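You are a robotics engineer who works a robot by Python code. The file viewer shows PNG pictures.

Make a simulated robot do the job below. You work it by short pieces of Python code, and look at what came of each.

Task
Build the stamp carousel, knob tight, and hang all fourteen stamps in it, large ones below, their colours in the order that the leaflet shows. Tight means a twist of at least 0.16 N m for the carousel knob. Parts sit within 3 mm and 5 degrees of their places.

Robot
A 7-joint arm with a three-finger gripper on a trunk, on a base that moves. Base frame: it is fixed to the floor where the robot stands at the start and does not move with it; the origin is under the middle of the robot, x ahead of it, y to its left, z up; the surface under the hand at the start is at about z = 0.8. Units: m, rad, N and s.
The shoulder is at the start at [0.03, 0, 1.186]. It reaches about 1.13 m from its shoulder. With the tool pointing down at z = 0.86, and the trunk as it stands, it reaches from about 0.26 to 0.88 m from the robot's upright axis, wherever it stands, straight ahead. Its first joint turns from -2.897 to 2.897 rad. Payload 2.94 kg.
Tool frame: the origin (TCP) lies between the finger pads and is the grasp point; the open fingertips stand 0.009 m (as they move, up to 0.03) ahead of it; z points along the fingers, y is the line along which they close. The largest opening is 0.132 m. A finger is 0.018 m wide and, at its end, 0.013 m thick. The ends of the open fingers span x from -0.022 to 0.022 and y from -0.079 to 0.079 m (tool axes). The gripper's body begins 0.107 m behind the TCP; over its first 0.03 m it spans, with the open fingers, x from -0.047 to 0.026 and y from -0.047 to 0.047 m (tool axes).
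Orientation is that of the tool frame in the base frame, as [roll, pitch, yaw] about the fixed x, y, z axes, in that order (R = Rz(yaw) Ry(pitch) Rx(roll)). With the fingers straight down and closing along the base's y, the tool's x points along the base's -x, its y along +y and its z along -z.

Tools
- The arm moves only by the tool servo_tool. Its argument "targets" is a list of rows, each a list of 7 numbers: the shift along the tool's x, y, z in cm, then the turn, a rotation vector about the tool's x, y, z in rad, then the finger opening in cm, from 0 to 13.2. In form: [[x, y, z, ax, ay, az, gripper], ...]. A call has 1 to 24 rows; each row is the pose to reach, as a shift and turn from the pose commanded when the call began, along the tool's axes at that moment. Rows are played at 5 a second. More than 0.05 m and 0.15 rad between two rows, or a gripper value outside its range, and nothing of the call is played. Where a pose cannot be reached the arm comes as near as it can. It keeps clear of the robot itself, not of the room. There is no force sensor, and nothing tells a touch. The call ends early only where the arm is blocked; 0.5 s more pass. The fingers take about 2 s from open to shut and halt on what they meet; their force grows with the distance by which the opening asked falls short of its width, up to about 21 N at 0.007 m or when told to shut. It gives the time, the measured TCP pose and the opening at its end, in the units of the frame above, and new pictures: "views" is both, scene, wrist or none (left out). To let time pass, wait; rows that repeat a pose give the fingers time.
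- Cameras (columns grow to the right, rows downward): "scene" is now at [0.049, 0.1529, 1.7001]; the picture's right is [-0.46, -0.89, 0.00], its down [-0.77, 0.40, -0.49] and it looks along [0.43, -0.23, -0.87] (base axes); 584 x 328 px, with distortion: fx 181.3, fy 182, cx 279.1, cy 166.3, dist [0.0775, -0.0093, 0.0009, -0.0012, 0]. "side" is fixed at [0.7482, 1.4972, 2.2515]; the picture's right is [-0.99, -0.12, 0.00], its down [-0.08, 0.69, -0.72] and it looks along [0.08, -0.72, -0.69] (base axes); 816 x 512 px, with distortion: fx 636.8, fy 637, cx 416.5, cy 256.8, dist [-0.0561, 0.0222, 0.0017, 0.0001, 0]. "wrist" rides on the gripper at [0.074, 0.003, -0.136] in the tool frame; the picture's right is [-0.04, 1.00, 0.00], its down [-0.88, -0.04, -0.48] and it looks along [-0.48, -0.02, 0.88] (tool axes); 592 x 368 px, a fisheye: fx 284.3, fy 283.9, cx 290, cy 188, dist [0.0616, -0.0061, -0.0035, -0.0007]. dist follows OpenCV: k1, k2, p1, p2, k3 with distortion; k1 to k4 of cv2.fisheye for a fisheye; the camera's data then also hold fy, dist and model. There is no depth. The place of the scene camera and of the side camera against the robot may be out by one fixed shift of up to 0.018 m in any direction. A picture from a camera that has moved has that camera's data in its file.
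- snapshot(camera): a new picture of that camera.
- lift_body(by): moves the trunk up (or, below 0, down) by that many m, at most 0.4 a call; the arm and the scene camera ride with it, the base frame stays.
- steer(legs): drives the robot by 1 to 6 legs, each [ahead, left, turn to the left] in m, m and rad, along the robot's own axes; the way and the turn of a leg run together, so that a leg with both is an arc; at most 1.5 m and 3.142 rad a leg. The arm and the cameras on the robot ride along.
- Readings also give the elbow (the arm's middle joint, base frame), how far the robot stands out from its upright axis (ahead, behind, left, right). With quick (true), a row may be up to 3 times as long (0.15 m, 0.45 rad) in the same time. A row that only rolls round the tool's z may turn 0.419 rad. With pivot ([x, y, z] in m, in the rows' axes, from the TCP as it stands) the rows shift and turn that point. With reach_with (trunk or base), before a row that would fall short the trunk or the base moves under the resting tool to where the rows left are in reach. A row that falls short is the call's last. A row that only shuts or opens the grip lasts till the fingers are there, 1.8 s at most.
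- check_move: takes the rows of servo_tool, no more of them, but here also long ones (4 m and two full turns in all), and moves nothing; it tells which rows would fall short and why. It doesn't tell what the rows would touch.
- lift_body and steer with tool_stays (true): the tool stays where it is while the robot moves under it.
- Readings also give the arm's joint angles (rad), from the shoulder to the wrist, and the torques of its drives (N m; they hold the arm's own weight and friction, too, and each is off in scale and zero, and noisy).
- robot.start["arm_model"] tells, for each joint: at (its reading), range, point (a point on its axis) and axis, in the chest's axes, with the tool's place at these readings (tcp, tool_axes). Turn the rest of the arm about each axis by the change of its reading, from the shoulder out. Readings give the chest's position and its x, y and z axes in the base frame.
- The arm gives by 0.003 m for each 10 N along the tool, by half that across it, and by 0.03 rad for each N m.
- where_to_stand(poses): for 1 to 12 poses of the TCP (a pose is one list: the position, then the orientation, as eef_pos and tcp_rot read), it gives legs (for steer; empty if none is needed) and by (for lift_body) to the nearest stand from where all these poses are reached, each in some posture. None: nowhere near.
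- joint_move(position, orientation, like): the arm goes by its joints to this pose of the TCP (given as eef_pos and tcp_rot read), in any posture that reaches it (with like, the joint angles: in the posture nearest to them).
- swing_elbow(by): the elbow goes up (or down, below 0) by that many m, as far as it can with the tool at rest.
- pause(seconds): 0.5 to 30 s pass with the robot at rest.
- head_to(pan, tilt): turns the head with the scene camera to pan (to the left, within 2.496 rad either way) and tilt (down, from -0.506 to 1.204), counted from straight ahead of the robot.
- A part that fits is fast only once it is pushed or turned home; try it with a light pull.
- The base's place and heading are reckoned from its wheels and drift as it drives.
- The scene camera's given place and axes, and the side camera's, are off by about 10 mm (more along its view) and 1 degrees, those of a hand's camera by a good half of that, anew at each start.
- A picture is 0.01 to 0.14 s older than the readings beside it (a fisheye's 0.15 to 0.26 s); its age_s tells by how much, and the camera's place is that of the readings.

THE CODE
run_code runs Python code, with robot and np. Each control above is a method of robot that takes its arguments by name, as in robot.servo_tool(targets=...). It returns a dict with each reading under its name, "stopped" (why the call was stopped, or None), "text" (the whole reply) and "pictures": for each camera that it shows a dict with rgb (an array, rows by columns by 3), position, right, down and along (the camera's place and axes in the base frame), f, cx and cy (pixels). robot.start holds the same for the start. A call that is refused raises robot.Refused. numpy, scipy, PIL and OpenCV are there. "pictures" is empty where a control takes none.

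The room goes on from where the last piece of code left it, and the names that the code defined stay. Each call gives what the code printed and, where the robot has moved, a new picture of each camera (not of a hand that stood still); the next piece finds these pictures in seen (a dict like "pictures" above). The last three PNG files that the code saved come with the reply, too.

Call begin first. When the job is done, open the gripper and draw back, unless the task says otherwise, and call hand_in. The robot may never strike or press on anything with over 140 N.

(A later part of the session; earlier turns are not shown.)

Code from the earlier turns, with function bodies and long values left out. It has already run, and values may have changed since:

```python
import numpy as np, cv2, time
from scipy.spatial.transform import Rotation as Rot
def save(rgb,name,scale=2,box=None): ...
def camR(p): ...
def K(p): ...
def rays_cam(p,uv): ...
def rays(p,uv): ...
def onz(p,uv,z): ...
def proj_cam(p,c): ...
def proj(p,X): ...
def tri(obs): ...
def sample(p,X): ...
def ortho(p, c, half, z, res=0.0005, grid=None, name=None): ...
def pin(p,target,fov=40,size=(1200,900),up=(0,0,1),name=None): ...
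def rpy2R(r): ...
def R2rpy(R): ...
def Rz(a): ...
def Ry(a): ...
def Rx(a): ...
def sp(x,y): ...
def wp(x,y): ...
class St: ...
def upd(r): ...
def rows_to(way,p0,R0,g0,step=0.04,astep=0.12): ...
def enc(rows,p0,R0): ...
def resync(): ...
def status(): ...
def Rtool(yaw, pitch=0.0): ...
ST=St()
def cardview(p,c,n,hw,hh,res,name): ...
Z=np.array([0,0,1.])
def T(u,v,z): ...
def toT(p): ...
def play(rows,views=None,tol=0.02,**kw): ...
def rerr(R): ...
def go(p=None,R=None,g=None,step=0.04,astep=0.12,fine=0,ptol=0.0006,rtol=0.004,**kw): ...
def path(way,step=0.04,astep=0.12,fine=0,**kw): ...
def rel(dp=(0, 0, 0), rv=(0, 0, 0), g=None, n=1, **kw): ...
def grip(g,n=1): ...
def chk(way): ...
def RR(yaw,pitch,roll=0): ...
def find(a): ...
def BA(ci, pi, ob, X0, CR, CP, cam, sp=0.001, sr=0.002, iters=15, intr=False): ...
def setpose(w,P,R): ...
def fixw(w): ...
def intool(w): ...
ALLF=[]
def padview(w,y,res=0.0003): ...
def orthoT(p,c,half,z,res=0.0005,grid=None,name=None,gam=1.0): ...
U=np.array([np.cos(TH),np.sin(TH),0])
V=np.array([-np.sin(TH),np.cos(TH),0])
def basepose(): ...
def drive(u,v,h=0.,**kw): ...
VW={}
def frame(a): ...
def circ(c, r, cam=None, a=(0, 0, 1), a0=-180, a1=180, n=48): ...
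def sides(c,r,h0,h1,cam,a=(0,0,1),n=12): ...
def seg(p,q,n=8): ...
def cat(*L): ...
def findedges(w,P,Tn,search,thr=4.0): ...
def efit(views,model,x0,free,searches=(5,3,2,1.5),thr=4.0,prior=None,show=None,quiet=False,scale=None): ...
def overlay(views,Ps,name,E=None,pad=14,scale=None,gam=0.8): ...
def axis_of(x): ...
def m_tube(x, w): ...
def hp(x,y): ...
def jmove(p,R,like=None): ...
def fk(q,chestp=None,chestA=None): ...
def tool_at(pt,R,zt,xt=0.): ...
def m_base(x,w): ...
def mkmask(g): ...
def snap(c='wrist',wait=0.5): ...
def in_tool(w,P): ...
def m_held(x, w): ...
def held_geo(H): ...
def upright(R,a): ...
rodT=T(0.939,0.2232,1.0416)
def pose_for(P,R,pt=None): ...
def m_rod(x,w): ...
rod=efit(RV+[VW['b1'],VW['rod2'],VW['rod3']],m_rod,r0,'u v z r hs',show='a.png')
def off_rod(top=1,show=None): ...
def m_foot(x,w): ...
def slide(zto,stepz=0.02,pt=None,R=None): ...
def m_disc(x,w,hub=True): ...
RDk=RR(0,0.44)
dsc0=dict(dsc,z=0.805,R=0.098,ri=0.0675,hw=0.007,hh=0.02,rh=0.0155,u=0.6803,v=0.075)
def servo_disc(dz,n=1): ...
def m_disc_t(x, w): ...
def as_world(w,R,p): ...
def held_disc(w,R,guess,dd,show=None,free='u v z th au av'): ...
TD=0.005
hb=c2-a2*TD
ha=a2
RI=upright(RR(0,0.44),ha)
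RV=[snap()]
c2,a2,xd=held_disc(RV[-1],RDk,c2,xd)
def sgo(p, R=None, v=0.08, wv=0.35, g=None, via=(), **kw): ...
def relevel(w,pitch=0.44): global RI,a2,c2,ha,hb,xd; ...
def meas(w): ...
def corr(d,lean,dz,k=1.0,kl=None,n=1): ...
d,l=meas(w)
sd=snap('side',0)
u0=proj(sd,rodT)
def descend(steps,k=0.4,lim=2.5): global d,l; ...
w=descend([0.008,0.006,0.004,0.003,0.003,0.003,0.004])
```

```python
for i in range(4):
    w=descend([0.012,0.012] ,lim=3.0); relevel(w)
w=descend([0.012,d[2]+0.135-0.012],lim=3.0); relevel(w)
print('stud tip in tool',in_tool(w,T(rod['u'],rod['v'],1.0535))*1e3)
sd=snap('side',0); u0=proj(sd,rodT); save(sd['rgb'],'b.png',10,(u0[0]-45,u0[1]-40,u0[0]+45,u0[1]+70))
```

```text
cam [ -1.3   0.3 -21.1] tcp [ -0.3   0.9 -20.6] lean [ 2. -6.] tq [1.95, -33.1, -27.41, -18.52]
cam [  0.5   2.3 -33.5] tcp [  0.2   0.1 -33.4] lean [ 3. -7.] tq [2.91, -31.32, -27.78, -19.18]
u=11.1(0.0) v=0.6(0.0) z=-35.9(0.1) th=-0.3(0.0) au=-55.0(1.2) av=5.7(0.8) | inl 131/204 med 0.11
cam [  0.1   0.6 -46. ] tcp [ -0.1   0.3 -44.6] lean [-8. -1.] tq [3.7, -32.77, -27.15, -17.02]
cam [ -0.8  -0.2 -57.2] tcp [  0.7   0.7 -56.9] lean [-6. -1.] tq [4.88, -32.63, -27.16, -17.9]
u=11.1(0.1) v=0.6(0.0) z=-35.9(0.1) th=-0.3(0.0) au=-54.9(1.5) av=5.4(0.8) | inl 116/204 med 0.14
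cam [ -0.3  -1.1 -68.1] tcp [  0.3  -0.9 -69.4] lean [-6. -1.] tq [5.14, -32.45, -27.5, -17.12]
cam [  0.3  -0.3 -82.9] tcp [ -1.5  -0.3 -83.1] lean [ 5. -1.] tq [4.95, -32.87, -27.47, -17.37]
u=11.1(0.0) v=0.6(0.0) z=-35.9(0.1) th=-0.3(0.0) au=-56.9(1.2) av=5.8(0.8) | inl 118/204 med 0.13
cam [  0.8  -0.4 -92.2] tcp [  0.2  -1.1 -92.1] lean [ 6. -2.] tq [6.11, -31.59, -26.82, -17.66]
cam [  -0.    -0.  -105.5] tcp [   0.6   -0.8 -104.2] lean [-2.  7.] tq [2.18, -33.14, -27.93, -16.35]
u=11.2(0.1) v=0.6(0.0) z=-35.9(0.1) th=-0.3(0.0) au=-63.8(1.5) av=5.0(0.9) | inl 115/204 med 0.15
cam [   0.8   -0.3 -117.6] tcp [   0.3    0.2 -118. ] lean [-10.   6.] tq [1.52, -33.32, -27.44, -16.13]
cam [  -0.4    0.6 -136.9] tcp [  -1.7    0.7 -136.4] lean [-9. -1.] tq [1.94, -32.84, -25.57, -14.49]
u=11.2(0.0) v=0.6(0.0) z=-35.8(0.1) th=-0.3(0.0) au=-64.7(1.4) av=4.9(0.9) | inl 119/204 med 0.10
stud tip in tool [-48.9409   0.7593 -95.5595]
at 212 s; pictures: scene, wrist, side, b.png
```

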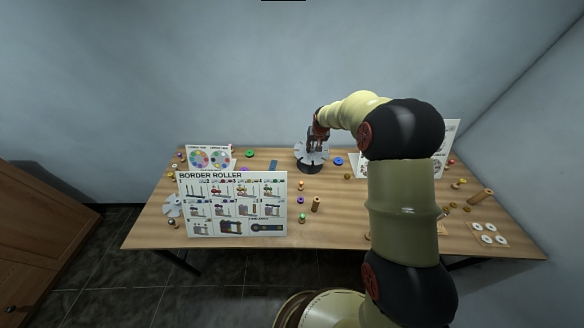

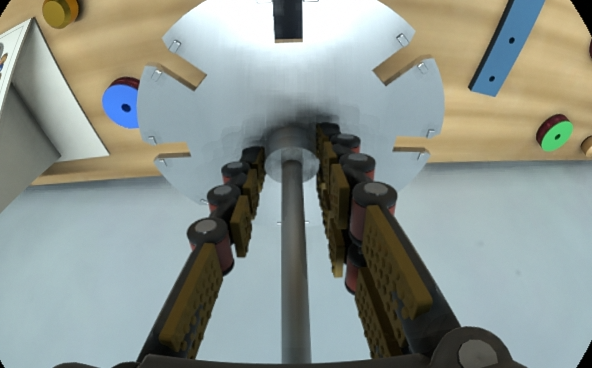

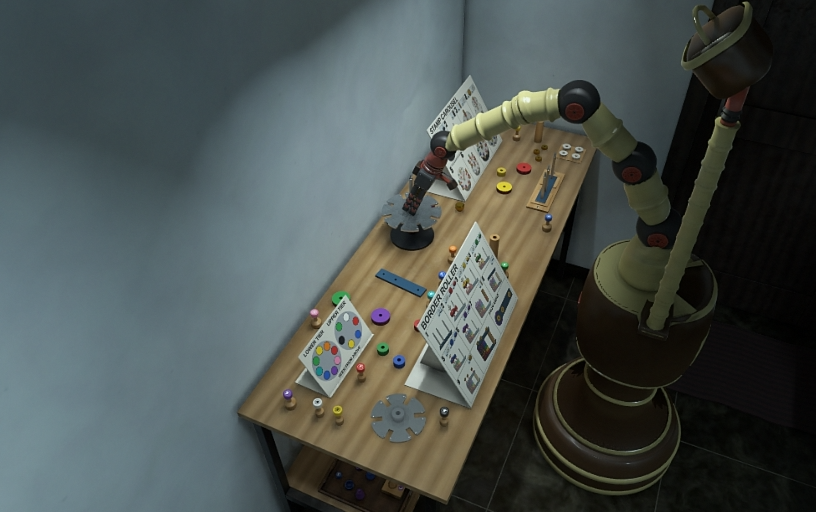

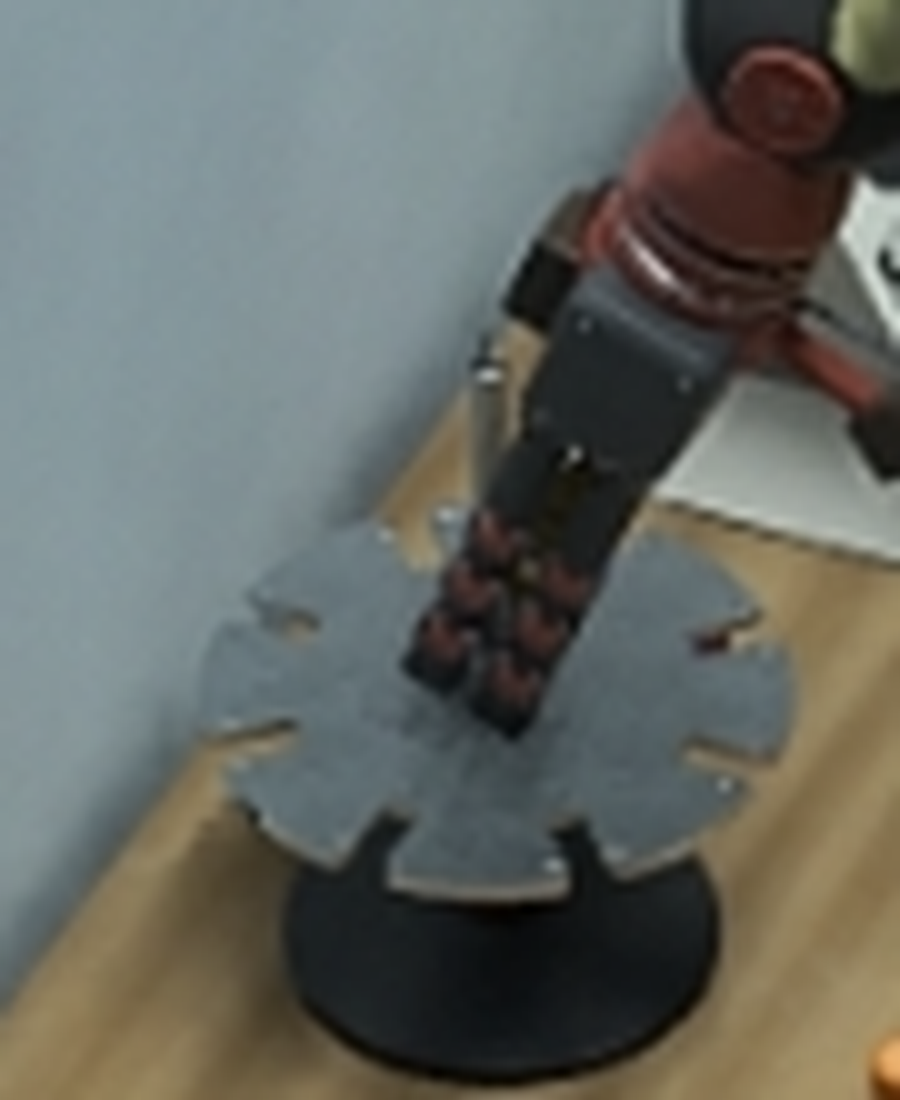

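```python
w=descend([0.006,0.004,d[2]+0.1495-0.010],lim=2.0)
print(grip(0.05)); w=snap()
xl=efit([w],m_disc,dict(dsc0,u=rod['u'],v=rod['v'],z=0.897,th=xd['th']),'u v z th au av' if 0 else 'u v z th')
rel(-U*0.012+Z*0.03,n=2); rel(-U*0.07+Z*0.03,n=3); w=snap(); status()
xl=efit([w],m_disc,dict(xl,au=0,av=0),'u v z th au av',show='a.png')
x=efit([w],m_rod,dict(rod,len=0.1,top=0),'u v',prior=dict(u=0.001))
```

```text
cam [   0.1   -0.9 -140.4] tcp [   0.2   -0.1 -141.1] lean [-11.  -1.] tq [1.9, -32.54, -25.88, -14.0]
cam [   0.5   -1.3 -146.6] tcp [  -0.8    0.1 -145.1] lean [ 2. -0.] tq [1.78, -33.42, -27.55, -15.77]
cam [   0.6    0.  -149.3] tcp [   0.3   -1.  -149.4] lean [ 1. -1.] tq [2.52, -33.8, -27.73, -15.28]
0.0502
u=941.4(0.0) v=223.8(0.0) z=896.9(0.1) th=-0.3(0.0) | inl 119/204 med 0.11
t 218.9 p [ 0.8769 -0.0501  0.9972] err mm [-1.5376 -1.459   2.5697] rot err [ 0.0014 -0.0043  0.0011] w 0.0502 
 q [-0.075, 0.304, 0.171, 1.724, -0.049, 0.565, 0.124] tq [1.96, -25.66, -22.66, -14.67, -0.12, -0.84, 0.05] 
 base [0.2009, 0.1122, -0.298] trunk [-0.129, 0.411] elbow [0.4281, 0.0592, 1.46]
u=940.3(0.1) v=223.0(0.1) z=897.7(0.2) th=-0.3(0.0) au=0.4(1.7) av=-2.2(2.2) | inl 110/204 med 0.13
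u=942.6(1.8) v=223.0(0.1) | inl 48/48 med 0.16
at 219 s; pictures: scene, wrist, side, a.png
```

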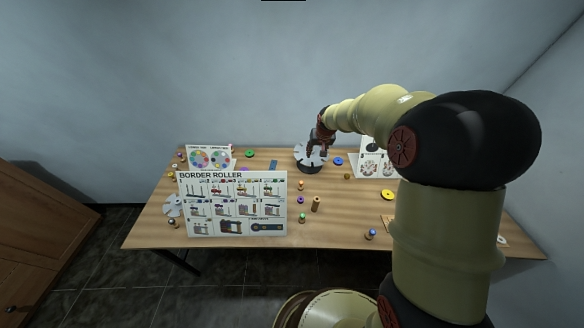

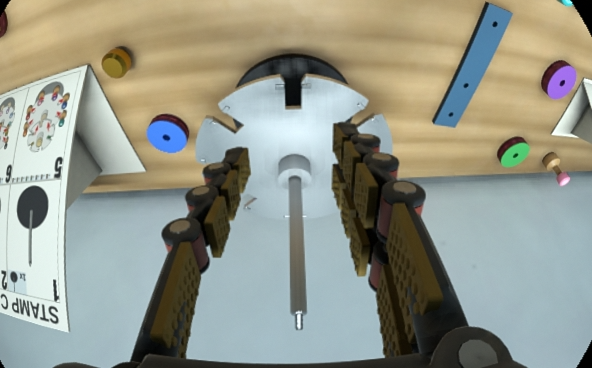

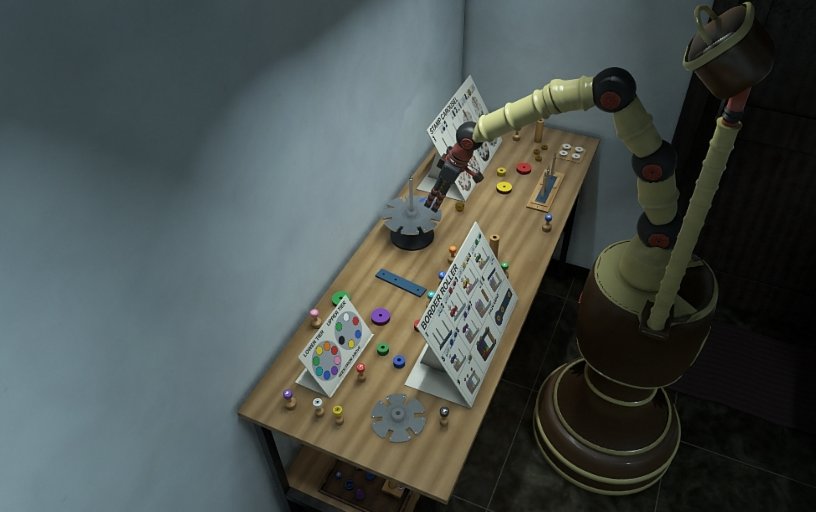

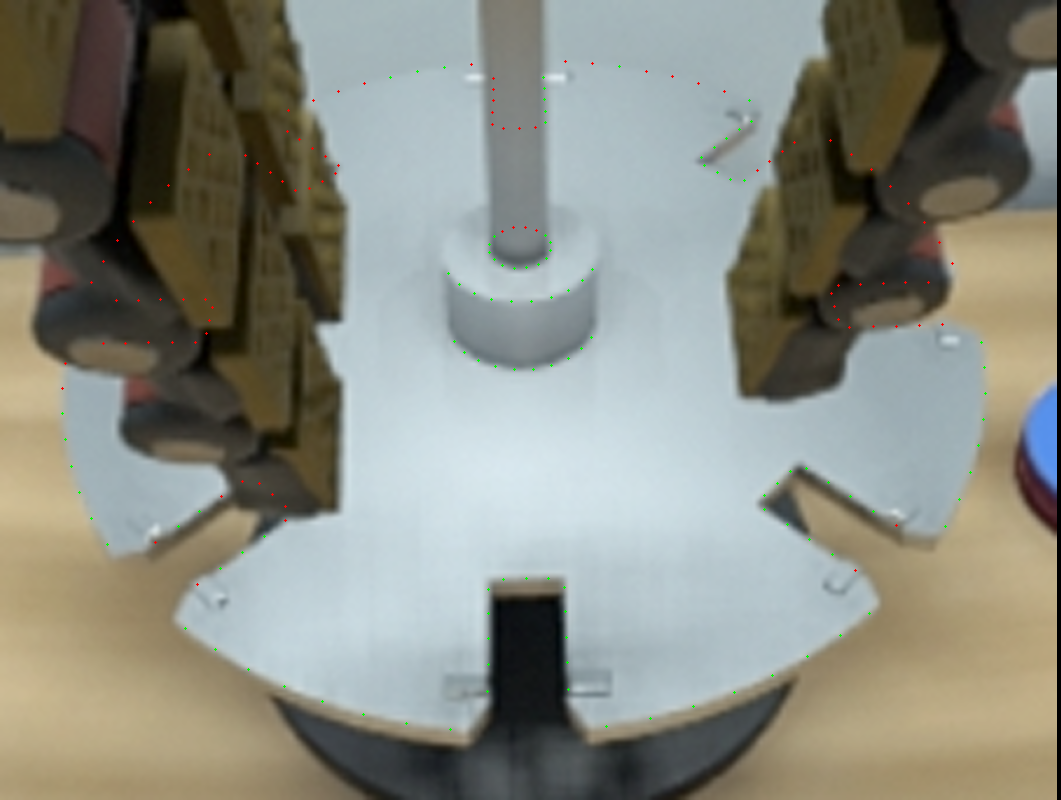

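```python
c_=toT(onz(VW['d1'],wp(1247,346),0.90)); print(c_)
tl=efit([VW['d1']],m_tube,dict(u=c_[0],v=c_[1],z=0.90,r=0.015,ri=0.006,h=0.099),'u v r ri h',show='a.png')
Pa=ALLF[5]; c_=toT(onz(Pa,wp(560,485),0.90))
t2=efit([ALLF[4],ALLF[5]],m_tube,dict(u=c_[0],v=c_[1],z=0.90,r=0.015,ri=0.005,h=0.099),'u v z r ri h',searches=(8,5,3,2),show='b.png')
RV0=RR(0,0)
go(T(0.76,0.22,1.03),RR(0,0.2),g=0.055)
go(T(tl['u'],tl['v'],0.96),RV0,fine=1); w=snap(); status()
tl=efit([w],m_tube,tl,'u v z r ri',show='c.png')
```

```text
[0.6532 0.2241 0.9   ]
u=653.6(0.1) v=224.5(0.1) r=15.0(0.0) ri=6.3(0.1) h=101.0(0.3) | inl 83/86 med 0.12
u=715.2(0.1) v=-503.3(0.1) z=898.4(0.3) r=14.9(0.1) ri=5.0(0.1) h=96.7(0.5) | inl 159/172 med 0.09
t 222.7 p [0.6924 0.0128 0.958 ] err mm [ 1.466   0.0996 -2.    ] rot err [-0.0016  0.0036  0.0029] w 0.0554 
 q [-0.103, 0.119, 0.232, 1.979, 0.0, 0.81, 0.113] tq [1.98, -19.43, -19.72, -12.48, 0.07, -0.02, -0.05] 
 base [0.2009, 0.1122, -0.298] trunk [-0.129, 0.411] elbow [0.3667, 0.0786, 1.4817]
u=653.8(0.5) v=224.3(0.1) z=898.1(1.6) r=15.1(0.1) ri=6.4(0.1) | inl 85/86 med 0.09
at 223 s; pictures: scene, wrist, side, a.png, b.png, c.png
```

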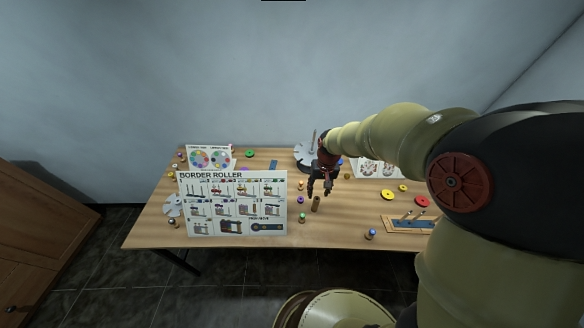

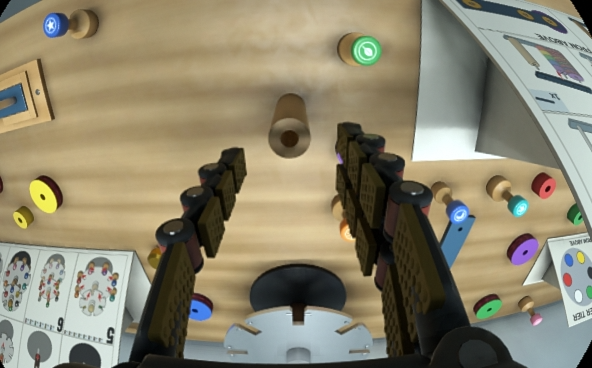

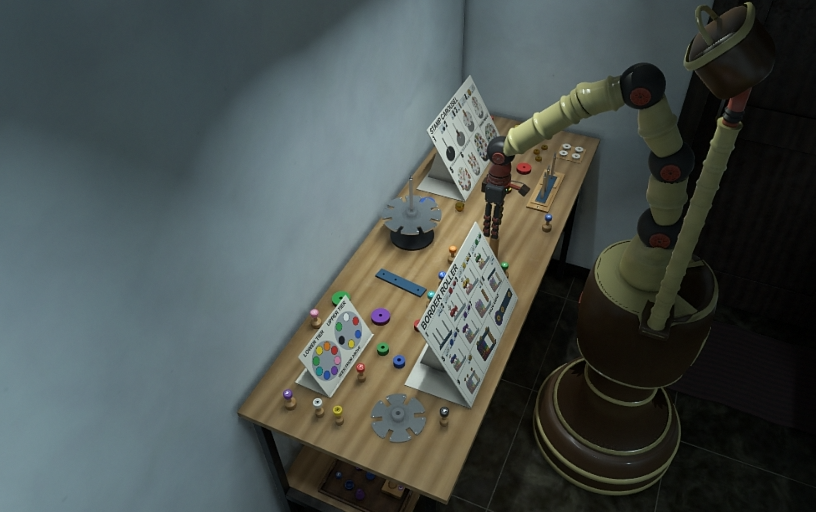

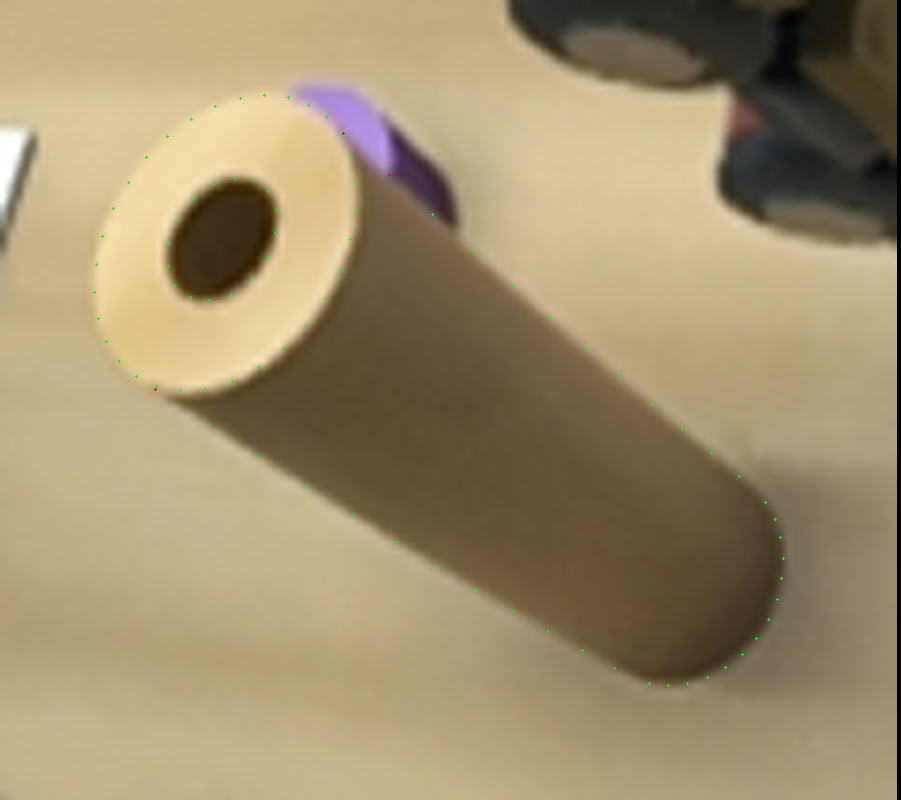

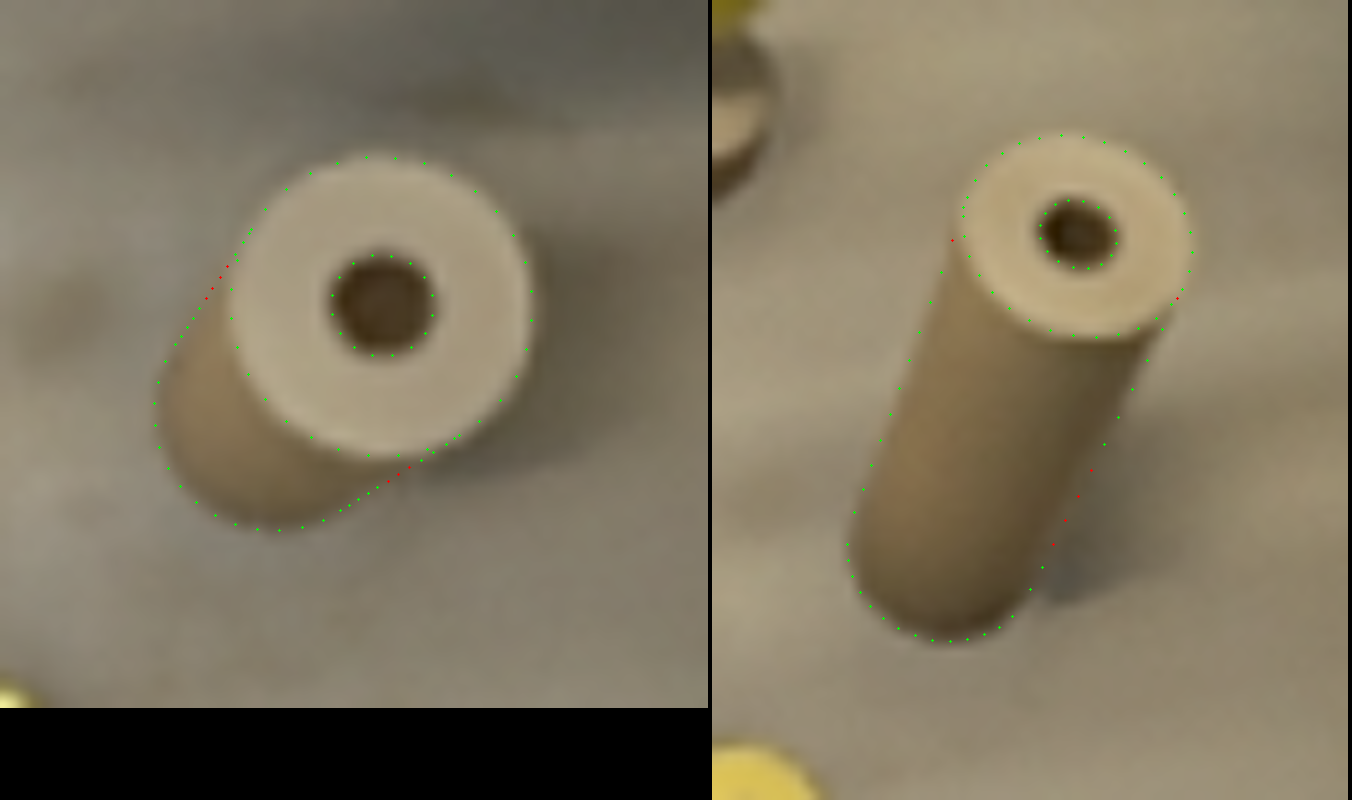

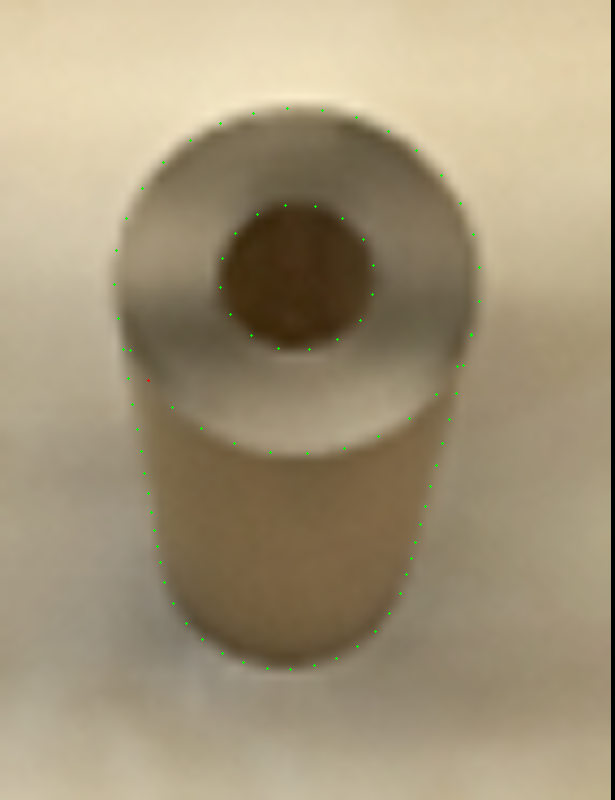

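```python
tl.update(h=0.1,r=0.015,ri=0.0063,z=0.9005)
x=efit([w],m_tube,tl,'u v')
go(T(x['u'],x['v'],0.9025),RV0,step=0.02); w=snap()
x=efit([w],m_tube,tl,'u v'); d=T(x['u'],x['v'],0.9025)-w['cp']; print(toT(d)*1e3)
rel(d); w=snap(); x=efit([w],m_tube,tl,'u v z'); c_=in_tool(w,T(x['u'],x['v'],x['z'])); print(c_*1e3)
H0=dict(x=c_[0],y=c_[1],z=c_[2],ax=0,ay=0,a0=np.array([0,0,-1.]),r=0.015,ri=0.0063,h=0.1)
efit([intool(w)],m_held,H0,'x y z ax ay')
print(grip(0.036),grip(0.0))
rel(Z*0.04,n=3); w=snap()
Hh=efit([intool(w)],m_held,H0,'x y z ax ay',show='a.png'); hb,ha=held_geo(Hh); print(hb,ha)
RI=upright(RR(0,0),ha)
chk([(T(0.70,0.22,1.2),RI),(pose_for(T(0.9407,0.2239,1.09),RI),RI)])
```

```text
u=653.1(0.1) v=224.4(0.1) | inl 85/86 med 0.15
u=651.2(0.0) v=223.8(0.0) | inl 80/86 med 0.23
[-0.1524  2.1804  1.3562]
u=652.9(0.1) v=223.9(0.0) z=898.5(0.3) | inl 80/86 med 0.16
[-0.0798 -0.774   3.091 ]
x=-0.3(0.1) y=-0.8(0.0) z=3.4(0.2) ax=-0.2(0.9) ay=-1.2(1.2) | inl 115/124 med 0.13
0.0365 0.0278
x=0.6(0.2) y=0.8(0.1) z=3.2(0.3) ax=18.6(1.1) ay=-14.2(1.4) | inl 82/124 med 0.14
[-0.0008 -0.0011  0.1031] [ 0.0142  0.0186 -0.9997]
every row is in reach
at 229 s; pictures: scene, wrist, side, a.png
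```

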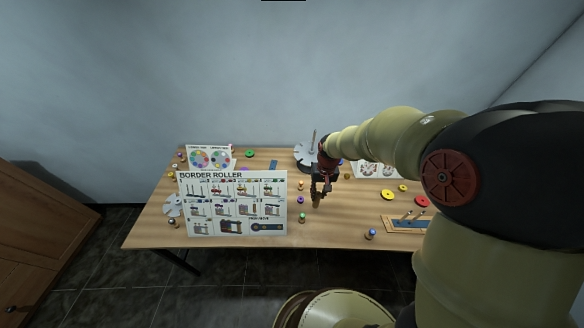

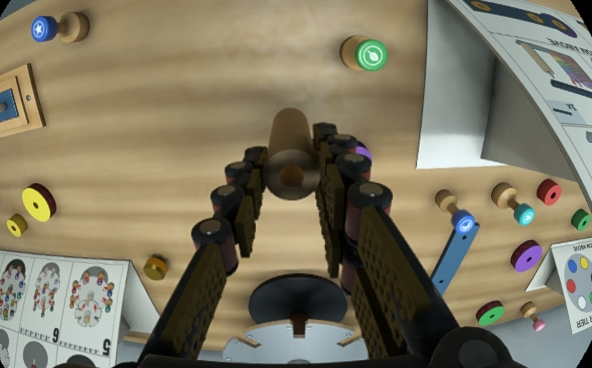

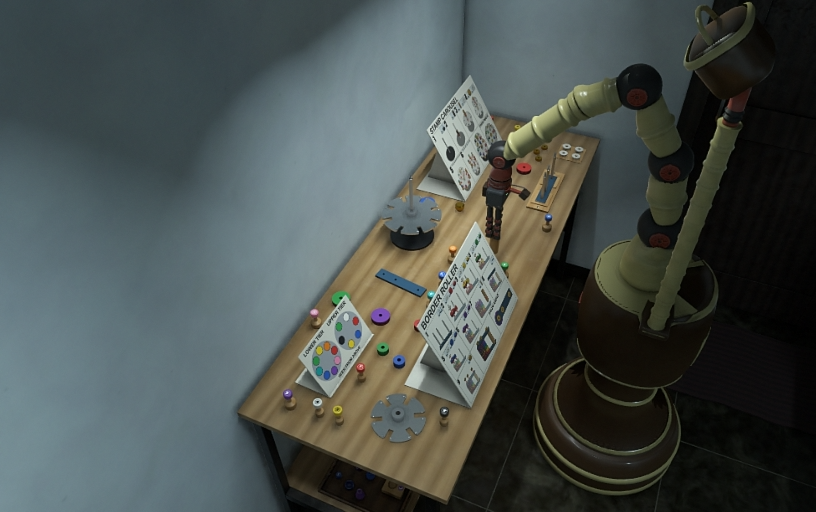

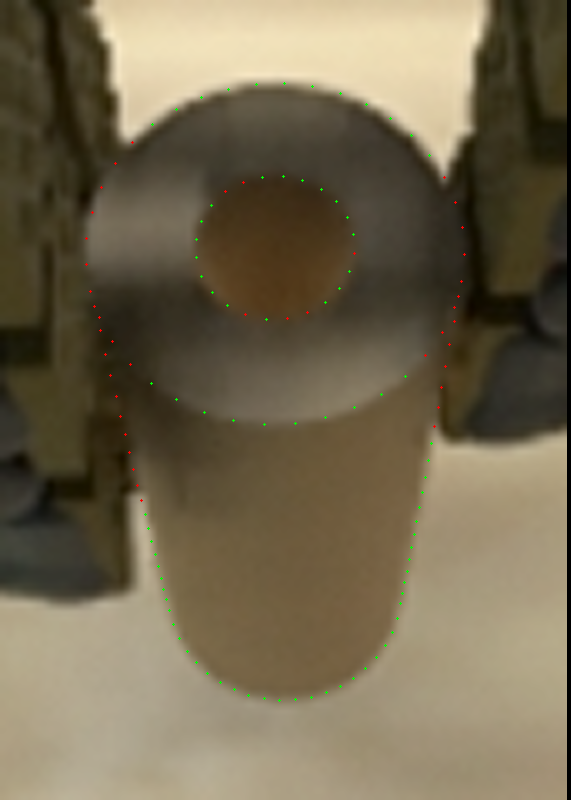

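```python
sgo(pose_for(T(0.9407,0.2239,1.10),RI),RI,v=0.12,via=[T(0.70,0.22,1.10),T(0.80,0.22,1.19)]); w=snap(); status()
Hh=efit([intool(w)],m_held,Hh,'x y z ax ay',show='b.png'); hb,ha=held_geo(Hh); RI=upright(RR(0,0),ha)
d,l=meas(w); corr(d,l,0); w=snap(); d,l=meas(w)
x=efit([w],m_rod,dict(rod,len=0.09,top=0),'u v',prior=dict(u=0.0001),show='a.png')
```

```text
t 233.3 p [ 0.9673 -0.0766  1.2032] err mm [2.9931 0.5292 0.0691] rot err [-0.0073  0.0001 -0.0051] w 0.0278 
 q [-0.051, 0.969, -0.187, 0.501, 0.016, 1.862, 0.073] tq [1.8, -37.27, -25.87, -13.77, 0.1, -0.06, -0.02] 
 base [0.2009, 0.1122, -0.298] trunk [-0.129, 0.411] elbow [0.584, 0.0129, 1.3212]
x=0.6(0.2) y=0.8(0.1) z=3.0(0.3) ax=18.9(1.0) ay=-17.2(1.4) | inl 86/124 med 0.14
cam [ 4.1  1.2 59.1] tcp [ 3.1  0.7 58.2] lean [-5.  7.] tq [1.8, -37.27, -25.87, -13.77]
cam [-0.9 -1.3 59.9] tcp [-2.3 -0.6 60.7] lean [ 6. -2.] tq [1.71, -36.39, -25.23, -14.23]
u=940.7(0.1) v=222.8(0.1) | inl 47/48 med 0.19
at 235 s; pictures: scene, wrist, side, b.png, a.png
```

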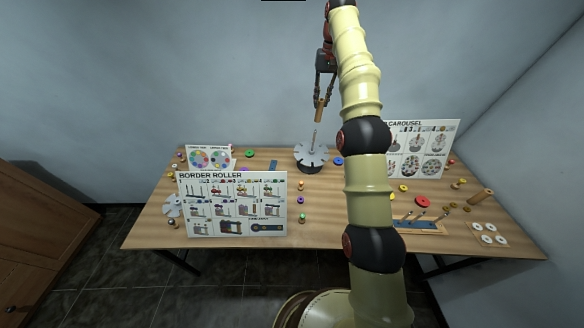

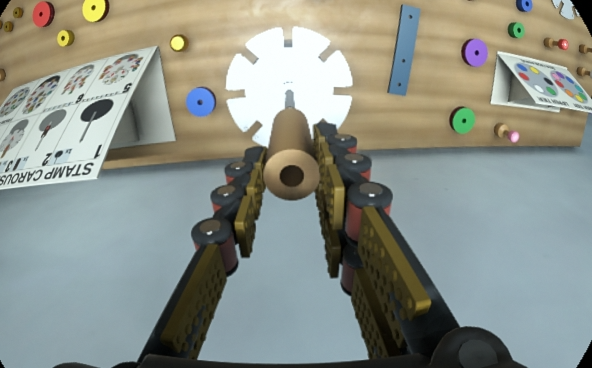

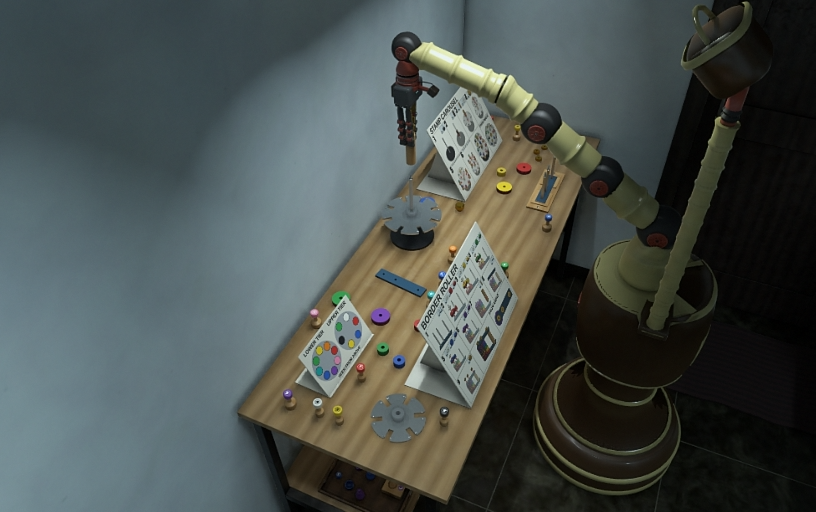

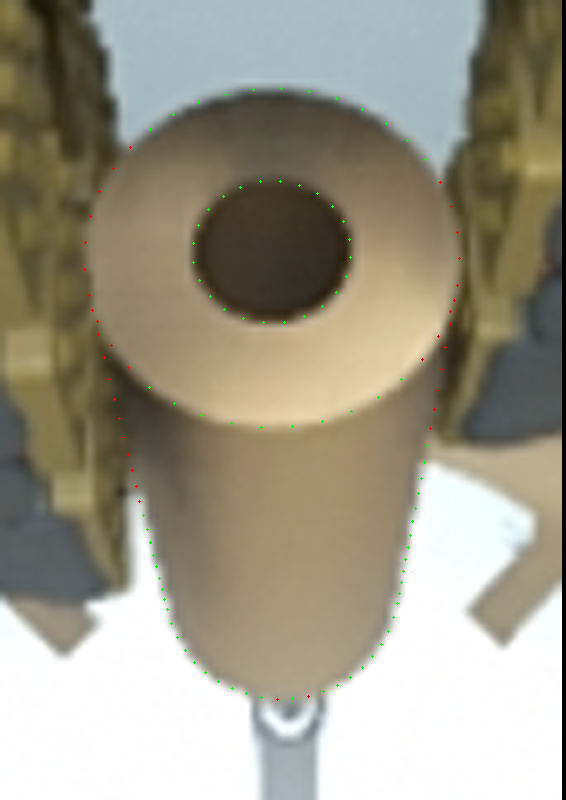

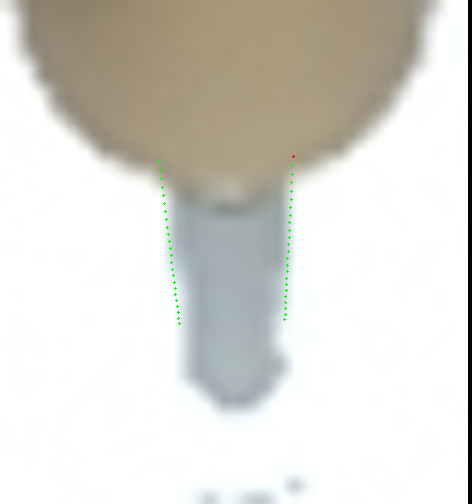

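```python
x=efit([w],m_disc,dict(xl,hub=0,z=0.897,au=0,av=0),'u v th')
w=descend([0.02,0.015],k=0.6); x=efit([w],m_disc,dict(xl,hub=0,z=0.897,au=0,av=0),'u v th')
w=descend([0.007,0.005],k=0.5); x=efit([w],m_disc,dict(xl,hub=0,z=0.897,au=0,av=0),'u v th')
w=descend([0.005,0.004,0.003,0.003,0.003,0.003],k=0.4)
Hh=efit([intool(w)],m_held,Hh,'x y z ax ay')
```

```text
u=940.2(0.1) v=222.6(0.2) th=-0.3(0.0) | inl 116/168 med 0.36
cam [-1.6  0.4 39.7] tcp [-1.3  0.9 38.8] lean [-1. -0.] tq [1.69, -36.58, -25.48, -14.53]
cam [-0.6 -1.2 21.1] tcp [-1.9  1.  22.2] lean [-1. -0.] tq [2.17, -35.51, -25.51, -14.43]
u=940.9(0.1) v=221.1(0.1) th=-0.3(0.0) | inl 118/168 med 0.30
cam [-1.2  1.  15.2] tcp [-2.   0.3 16.1] lean [-1. -2.] tq [1.91, -36.31, -26.28, -14.65]
cam [-0.2 -0.1 10.5] tcp [ 0.3 -0.4 11.3] lean [-0. -1.] tq [1.71, -35.98, -26.41, -14.54]
u=939.7(0.1) v=222.6(0.1) th=-0.3(0.0) | inl 100/168 med 0.40
cam [-0.9  0.9  7.4] tcp [0.7 0.6 6.8] lean [-0. -1.] tq [1.55, -36.07, -26.73, -14.66]
cam [-0.2 -1.1  1.6] tcp [-0.2  0.3  1.9] lean [-1. -1.] tq [1.33, -35.52, -26.21, -14.96]
cam [ 0.3  0.2 -2.8] tcp [-0.4 -0.4 -1.2] lean [-3.  1.] tq [0.92, -35.05, -25.73, -15.07]
cam [-0.2  0.3 -4. ] tcp [ 0.7 -0.3 -4.9] lean [3. 2.] tq [1.7, -35.73, -26.74, -15.16]
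cam [-1.2 -1.5 -7.3] tcp [-0.8 -0.5 -7.3] lean [4. 2.] tq [1.64, -35.81, -26.11, -15.08]
cam [-0.1 -1.  -9.9] tcp [ -1.2  -0.  -10. ] lean [2. 2.] tq [0.33, -36.11, -26.17, -15.4]
x=1.2(0.1) y=0.8(0.1) z=3.0(0.3) ax=19.1(1.0) ay=-39.3(1.3) | inl 89/124 med 0.11
at 247 s; pictures: scene, wrist, side
```

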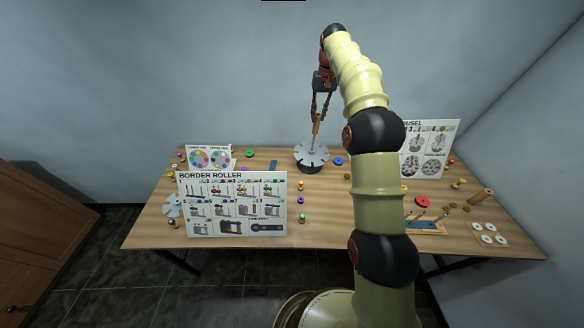

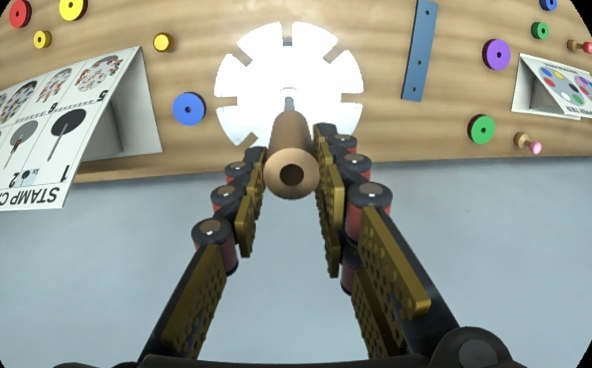

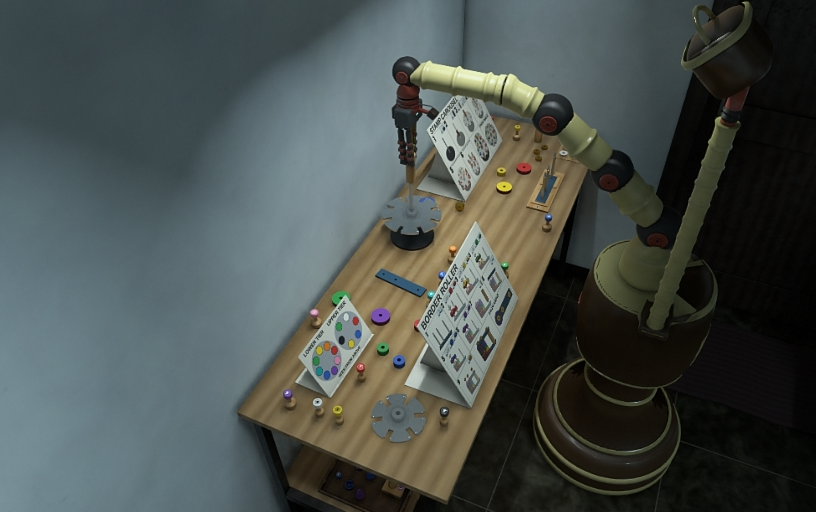

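```python
hb,ha=held_geo(Hh); d,l=meas(w)
rod_u0=rod['u']; rod['u']=0.9413
for i in range(4):
    w=descend([0.012,0.014],k=0.5,lim=3); Hh=efit([intool(w)],m_held,Hh,'x y z ax ay'); hb,ha=held_geo(Hh); d,l=meas(w)
print(d)
w=descend([d[2]+0.125-0.004,0.004],k=0.4)
print(grip(0.05)); w=snap(); x=efit([w],m_tube,dict(tl,u=rod['u'],v=rod['v'],z=1.016),'u v z',show='a.png')
rel(Z*0.03-U*0.03,n=2); rel(Z*0.05-U*0.08,n=3); rod['u']=rod_u0
w=snap(); x=efit([w],m_tube,dict(tl,u=rod['u'],v=rod['v'],z=1.016),'u v z',show='b.png')
```

```text
cam [ 1.6 -1.1 -9.9] tcp [  0.4  -0.1 -10. ] lean [-20.   2.] tq [0.33, -36.11, -26.17, -15.4]
cam [  0.8  -0.3 -19.8] tcp [  0.5   0.4 -20. ] lean [-12.  -0.] tq [0.7, -35.54, -26.86, -15.24]
cam [  0.7   0.5 -36. ] tcp [  2.    0.  -36.6] lean [-12.  -1.] tq [0.64, -35.8, -26.31, -15.03]
x=1.0(0.2) y=0.8(0.1) z=2.9(0.3) ax=19.6(0.9) ay=-29.8(1.3) | inl 89/124 med 0.12
cam [ -0.    0.5 -35.9] tcp [  1.2   0.  -36.5] lean [-3. -1.] tq [0.64, -35.8, -26.31, -15.03]
cam [  0.6  -0.4 -47.8] tcp [ -0.7  -0.1 -47.8] lean [6. 0.] tq [1.68, -35.51, -26.44, -15.07]
cam [  0.8  -0.5 -61.9] tcp [ -0.8  -1.5 -61.9] lean [5. 3.] tq [-0.37, -35.06, -26.09, -14.42]
x=1.1(0.2) y=0.8(0.1) z=2.8(0.3) ax=19.7(0.9) ay=-33.4(1.3) | inl 86/124 med 0.10
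cam [  1.1  -0.5 -61.8] tcp [ -0.6  -1.5 -61.9] lean [1. 3.] tq [-0.37, -35.06, -26.09, -14.42]
cam [  0.1  -0.7 -73.7] tcp [  0.7   0.  -73.6] lean [2. 5.] tq [-1.19, -36.06, -26.76, -14.75]
cam [  2.2   0.4 -86.2] tcp [  0.9   0.1 -85.4] lean [-6.  2.] tq [-0.79, -36.38, -26.69, -14.79]
x=1.2(0.2) y=0.8(0.1) z=2.8(0.3) ax=20.2(0.9) ay=-34.7(1.2) | inl 89/124 med 0.11
cam [  2.2   0.4 -86.1] tcp [  1.    0.1 -85.3] lean [-8.  3.] tq [-0.79, -36.38, -26.69, -14.79]
cam [ -0.6  -0.5 -98.6] tcp [  0.8  -0.5 -98.1] lean [ 0. -2.] tq [1.52, -36.18, -27.09, -15.05]
cam [  -0.9   -2.4 -111.9] tcp [   0.4   -0.8 -112.7] lean [-4. -0.] tq [-0.52, -34.99, -26.19, -13.27]
x=1.1(0.2) y=0.8(0.1) z=3.2(0.3) ax=20.2(1.0) ay=-36.4(1.3) | inl 80/124 med 0.09
cam [  -0.7   -2.4 -112.3] tcp [   0.7   -0.8 -113.1] lean [-5. -0.] tq [-0.52, -34.99, -26.19, -13.27]
[-0.     -0.0016 -0.1127]
cam [   2.    -0.1 -120. ] tcp [   1.6   -0.4 -119.6] lean [-7. -1.] tq [-0.7, -35.55, -25.63, -12.86]
cam [   2.3   -0.7 -123.9] tcp [  -0.    -0.4 -123.3] lean [-6.  2.] tq [-1.2, -34.84, -25.89, -14.08]
0.0503
u=943.8(0.2) v=223.3(0.0) z=1014.2(0.4) | inl 73/86 med 0.21
u=943.8(0.4) v=223.2(0.1) z=1012.8(0.6) | inl 73/86 med 0.12
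at 264 s; pictures: scene, wrist, side, a.png, b.png
```

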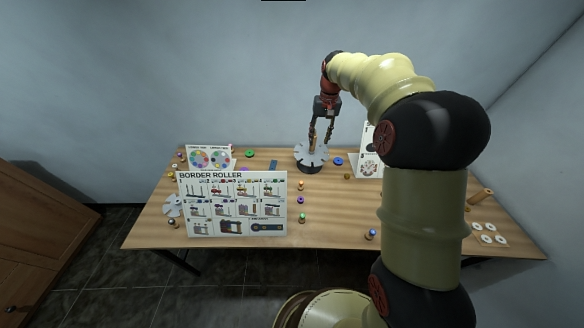

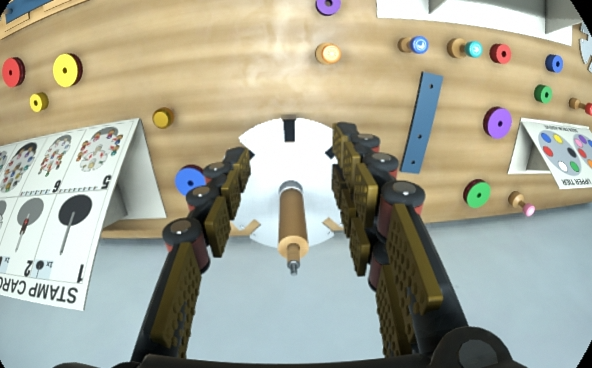

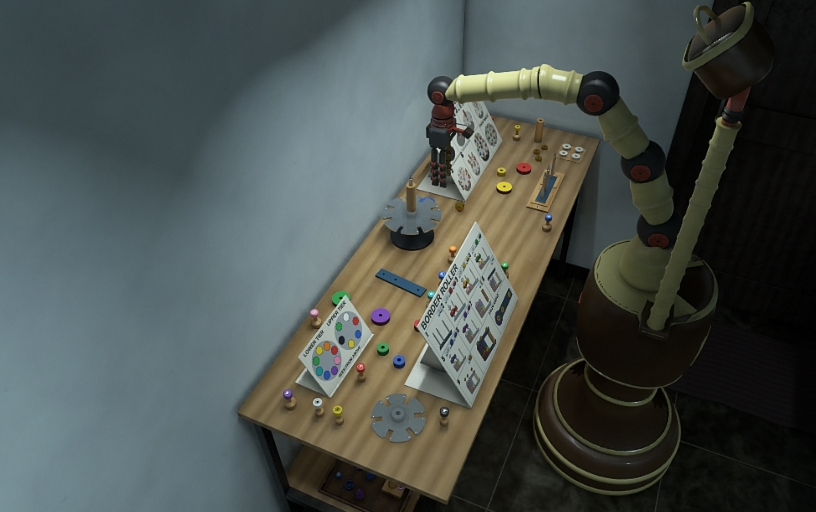

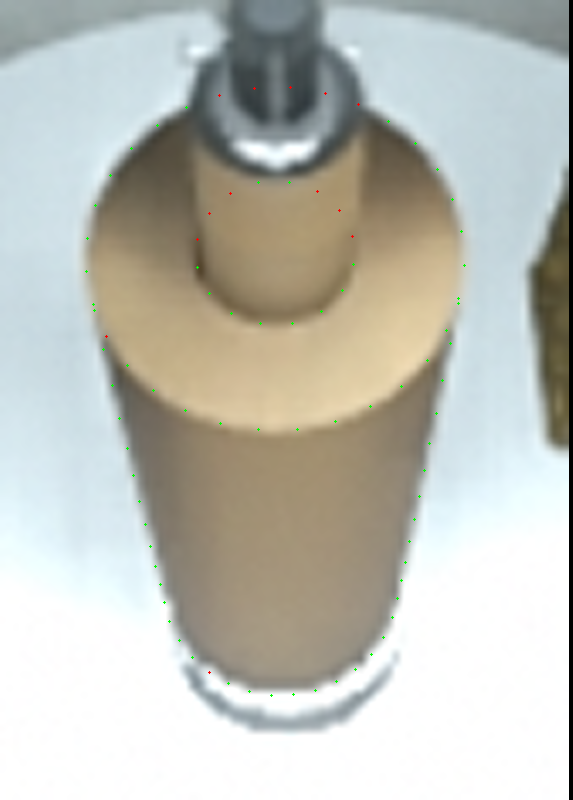

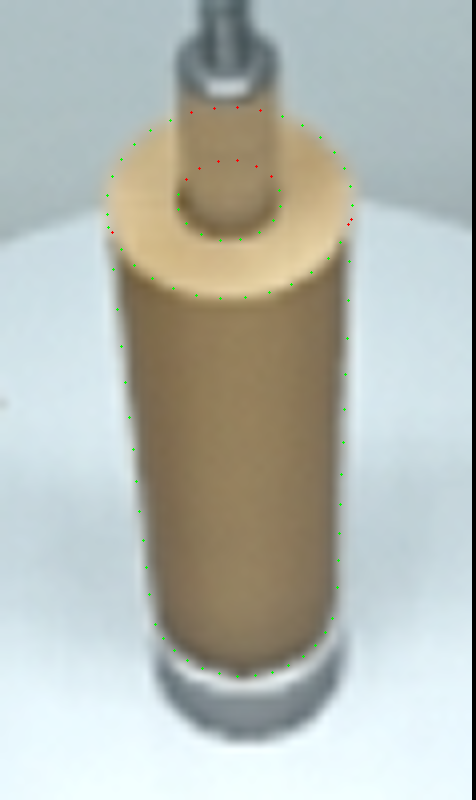

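```python
sc=snap('scene',0)
for uv in [(113,222),(60,300),(138,255)]: print(uv,toT(onz(sc,np.array(uv,float),0.0)))
go(T(0.72,0.2,1.21),RR(0,0.1),g=0.132); w=VW['mid_hi']=snap()
r=drive(0.155,0.80)
w=VW['left_hi']=snap(); save(w['rgb'],'a.png',2.5); status()
orthoT(w,(0.82,0.75),(0.34,0.42),0.801,0.0006,0.05,'b.png')
```

```text
(113, 222) [0.9526 1.8283 0.    ]
(60, 300) [0.4195 1.8268 0.    ]
(138, 255) [0.6802 1.4776 0.    ]
base [ 0.1546  0.7837 -0.0115] tcp [0.721  0.7974 1.2134]
t 269.9 p [0.9316 0.5376 1.2133] err mm [ 0.4  0.5 -0.1] rot err [0. 0. 0.] w 0.132 
 q [-0.044, 0.065, 0.099, 1.557, -0.009, 1.318, 0.056] tq [2.83, -19.7, -20.32, -15.21, 0.09, -0.2, -0.01] 
 base [0.3879, 0.6979, -0.324] trunk [-0.129, 0.411] elbow [0.4987, 0.6583, 1.5017]
at 270 s; pictures: scene, wrist, side, a.png, b.png
```

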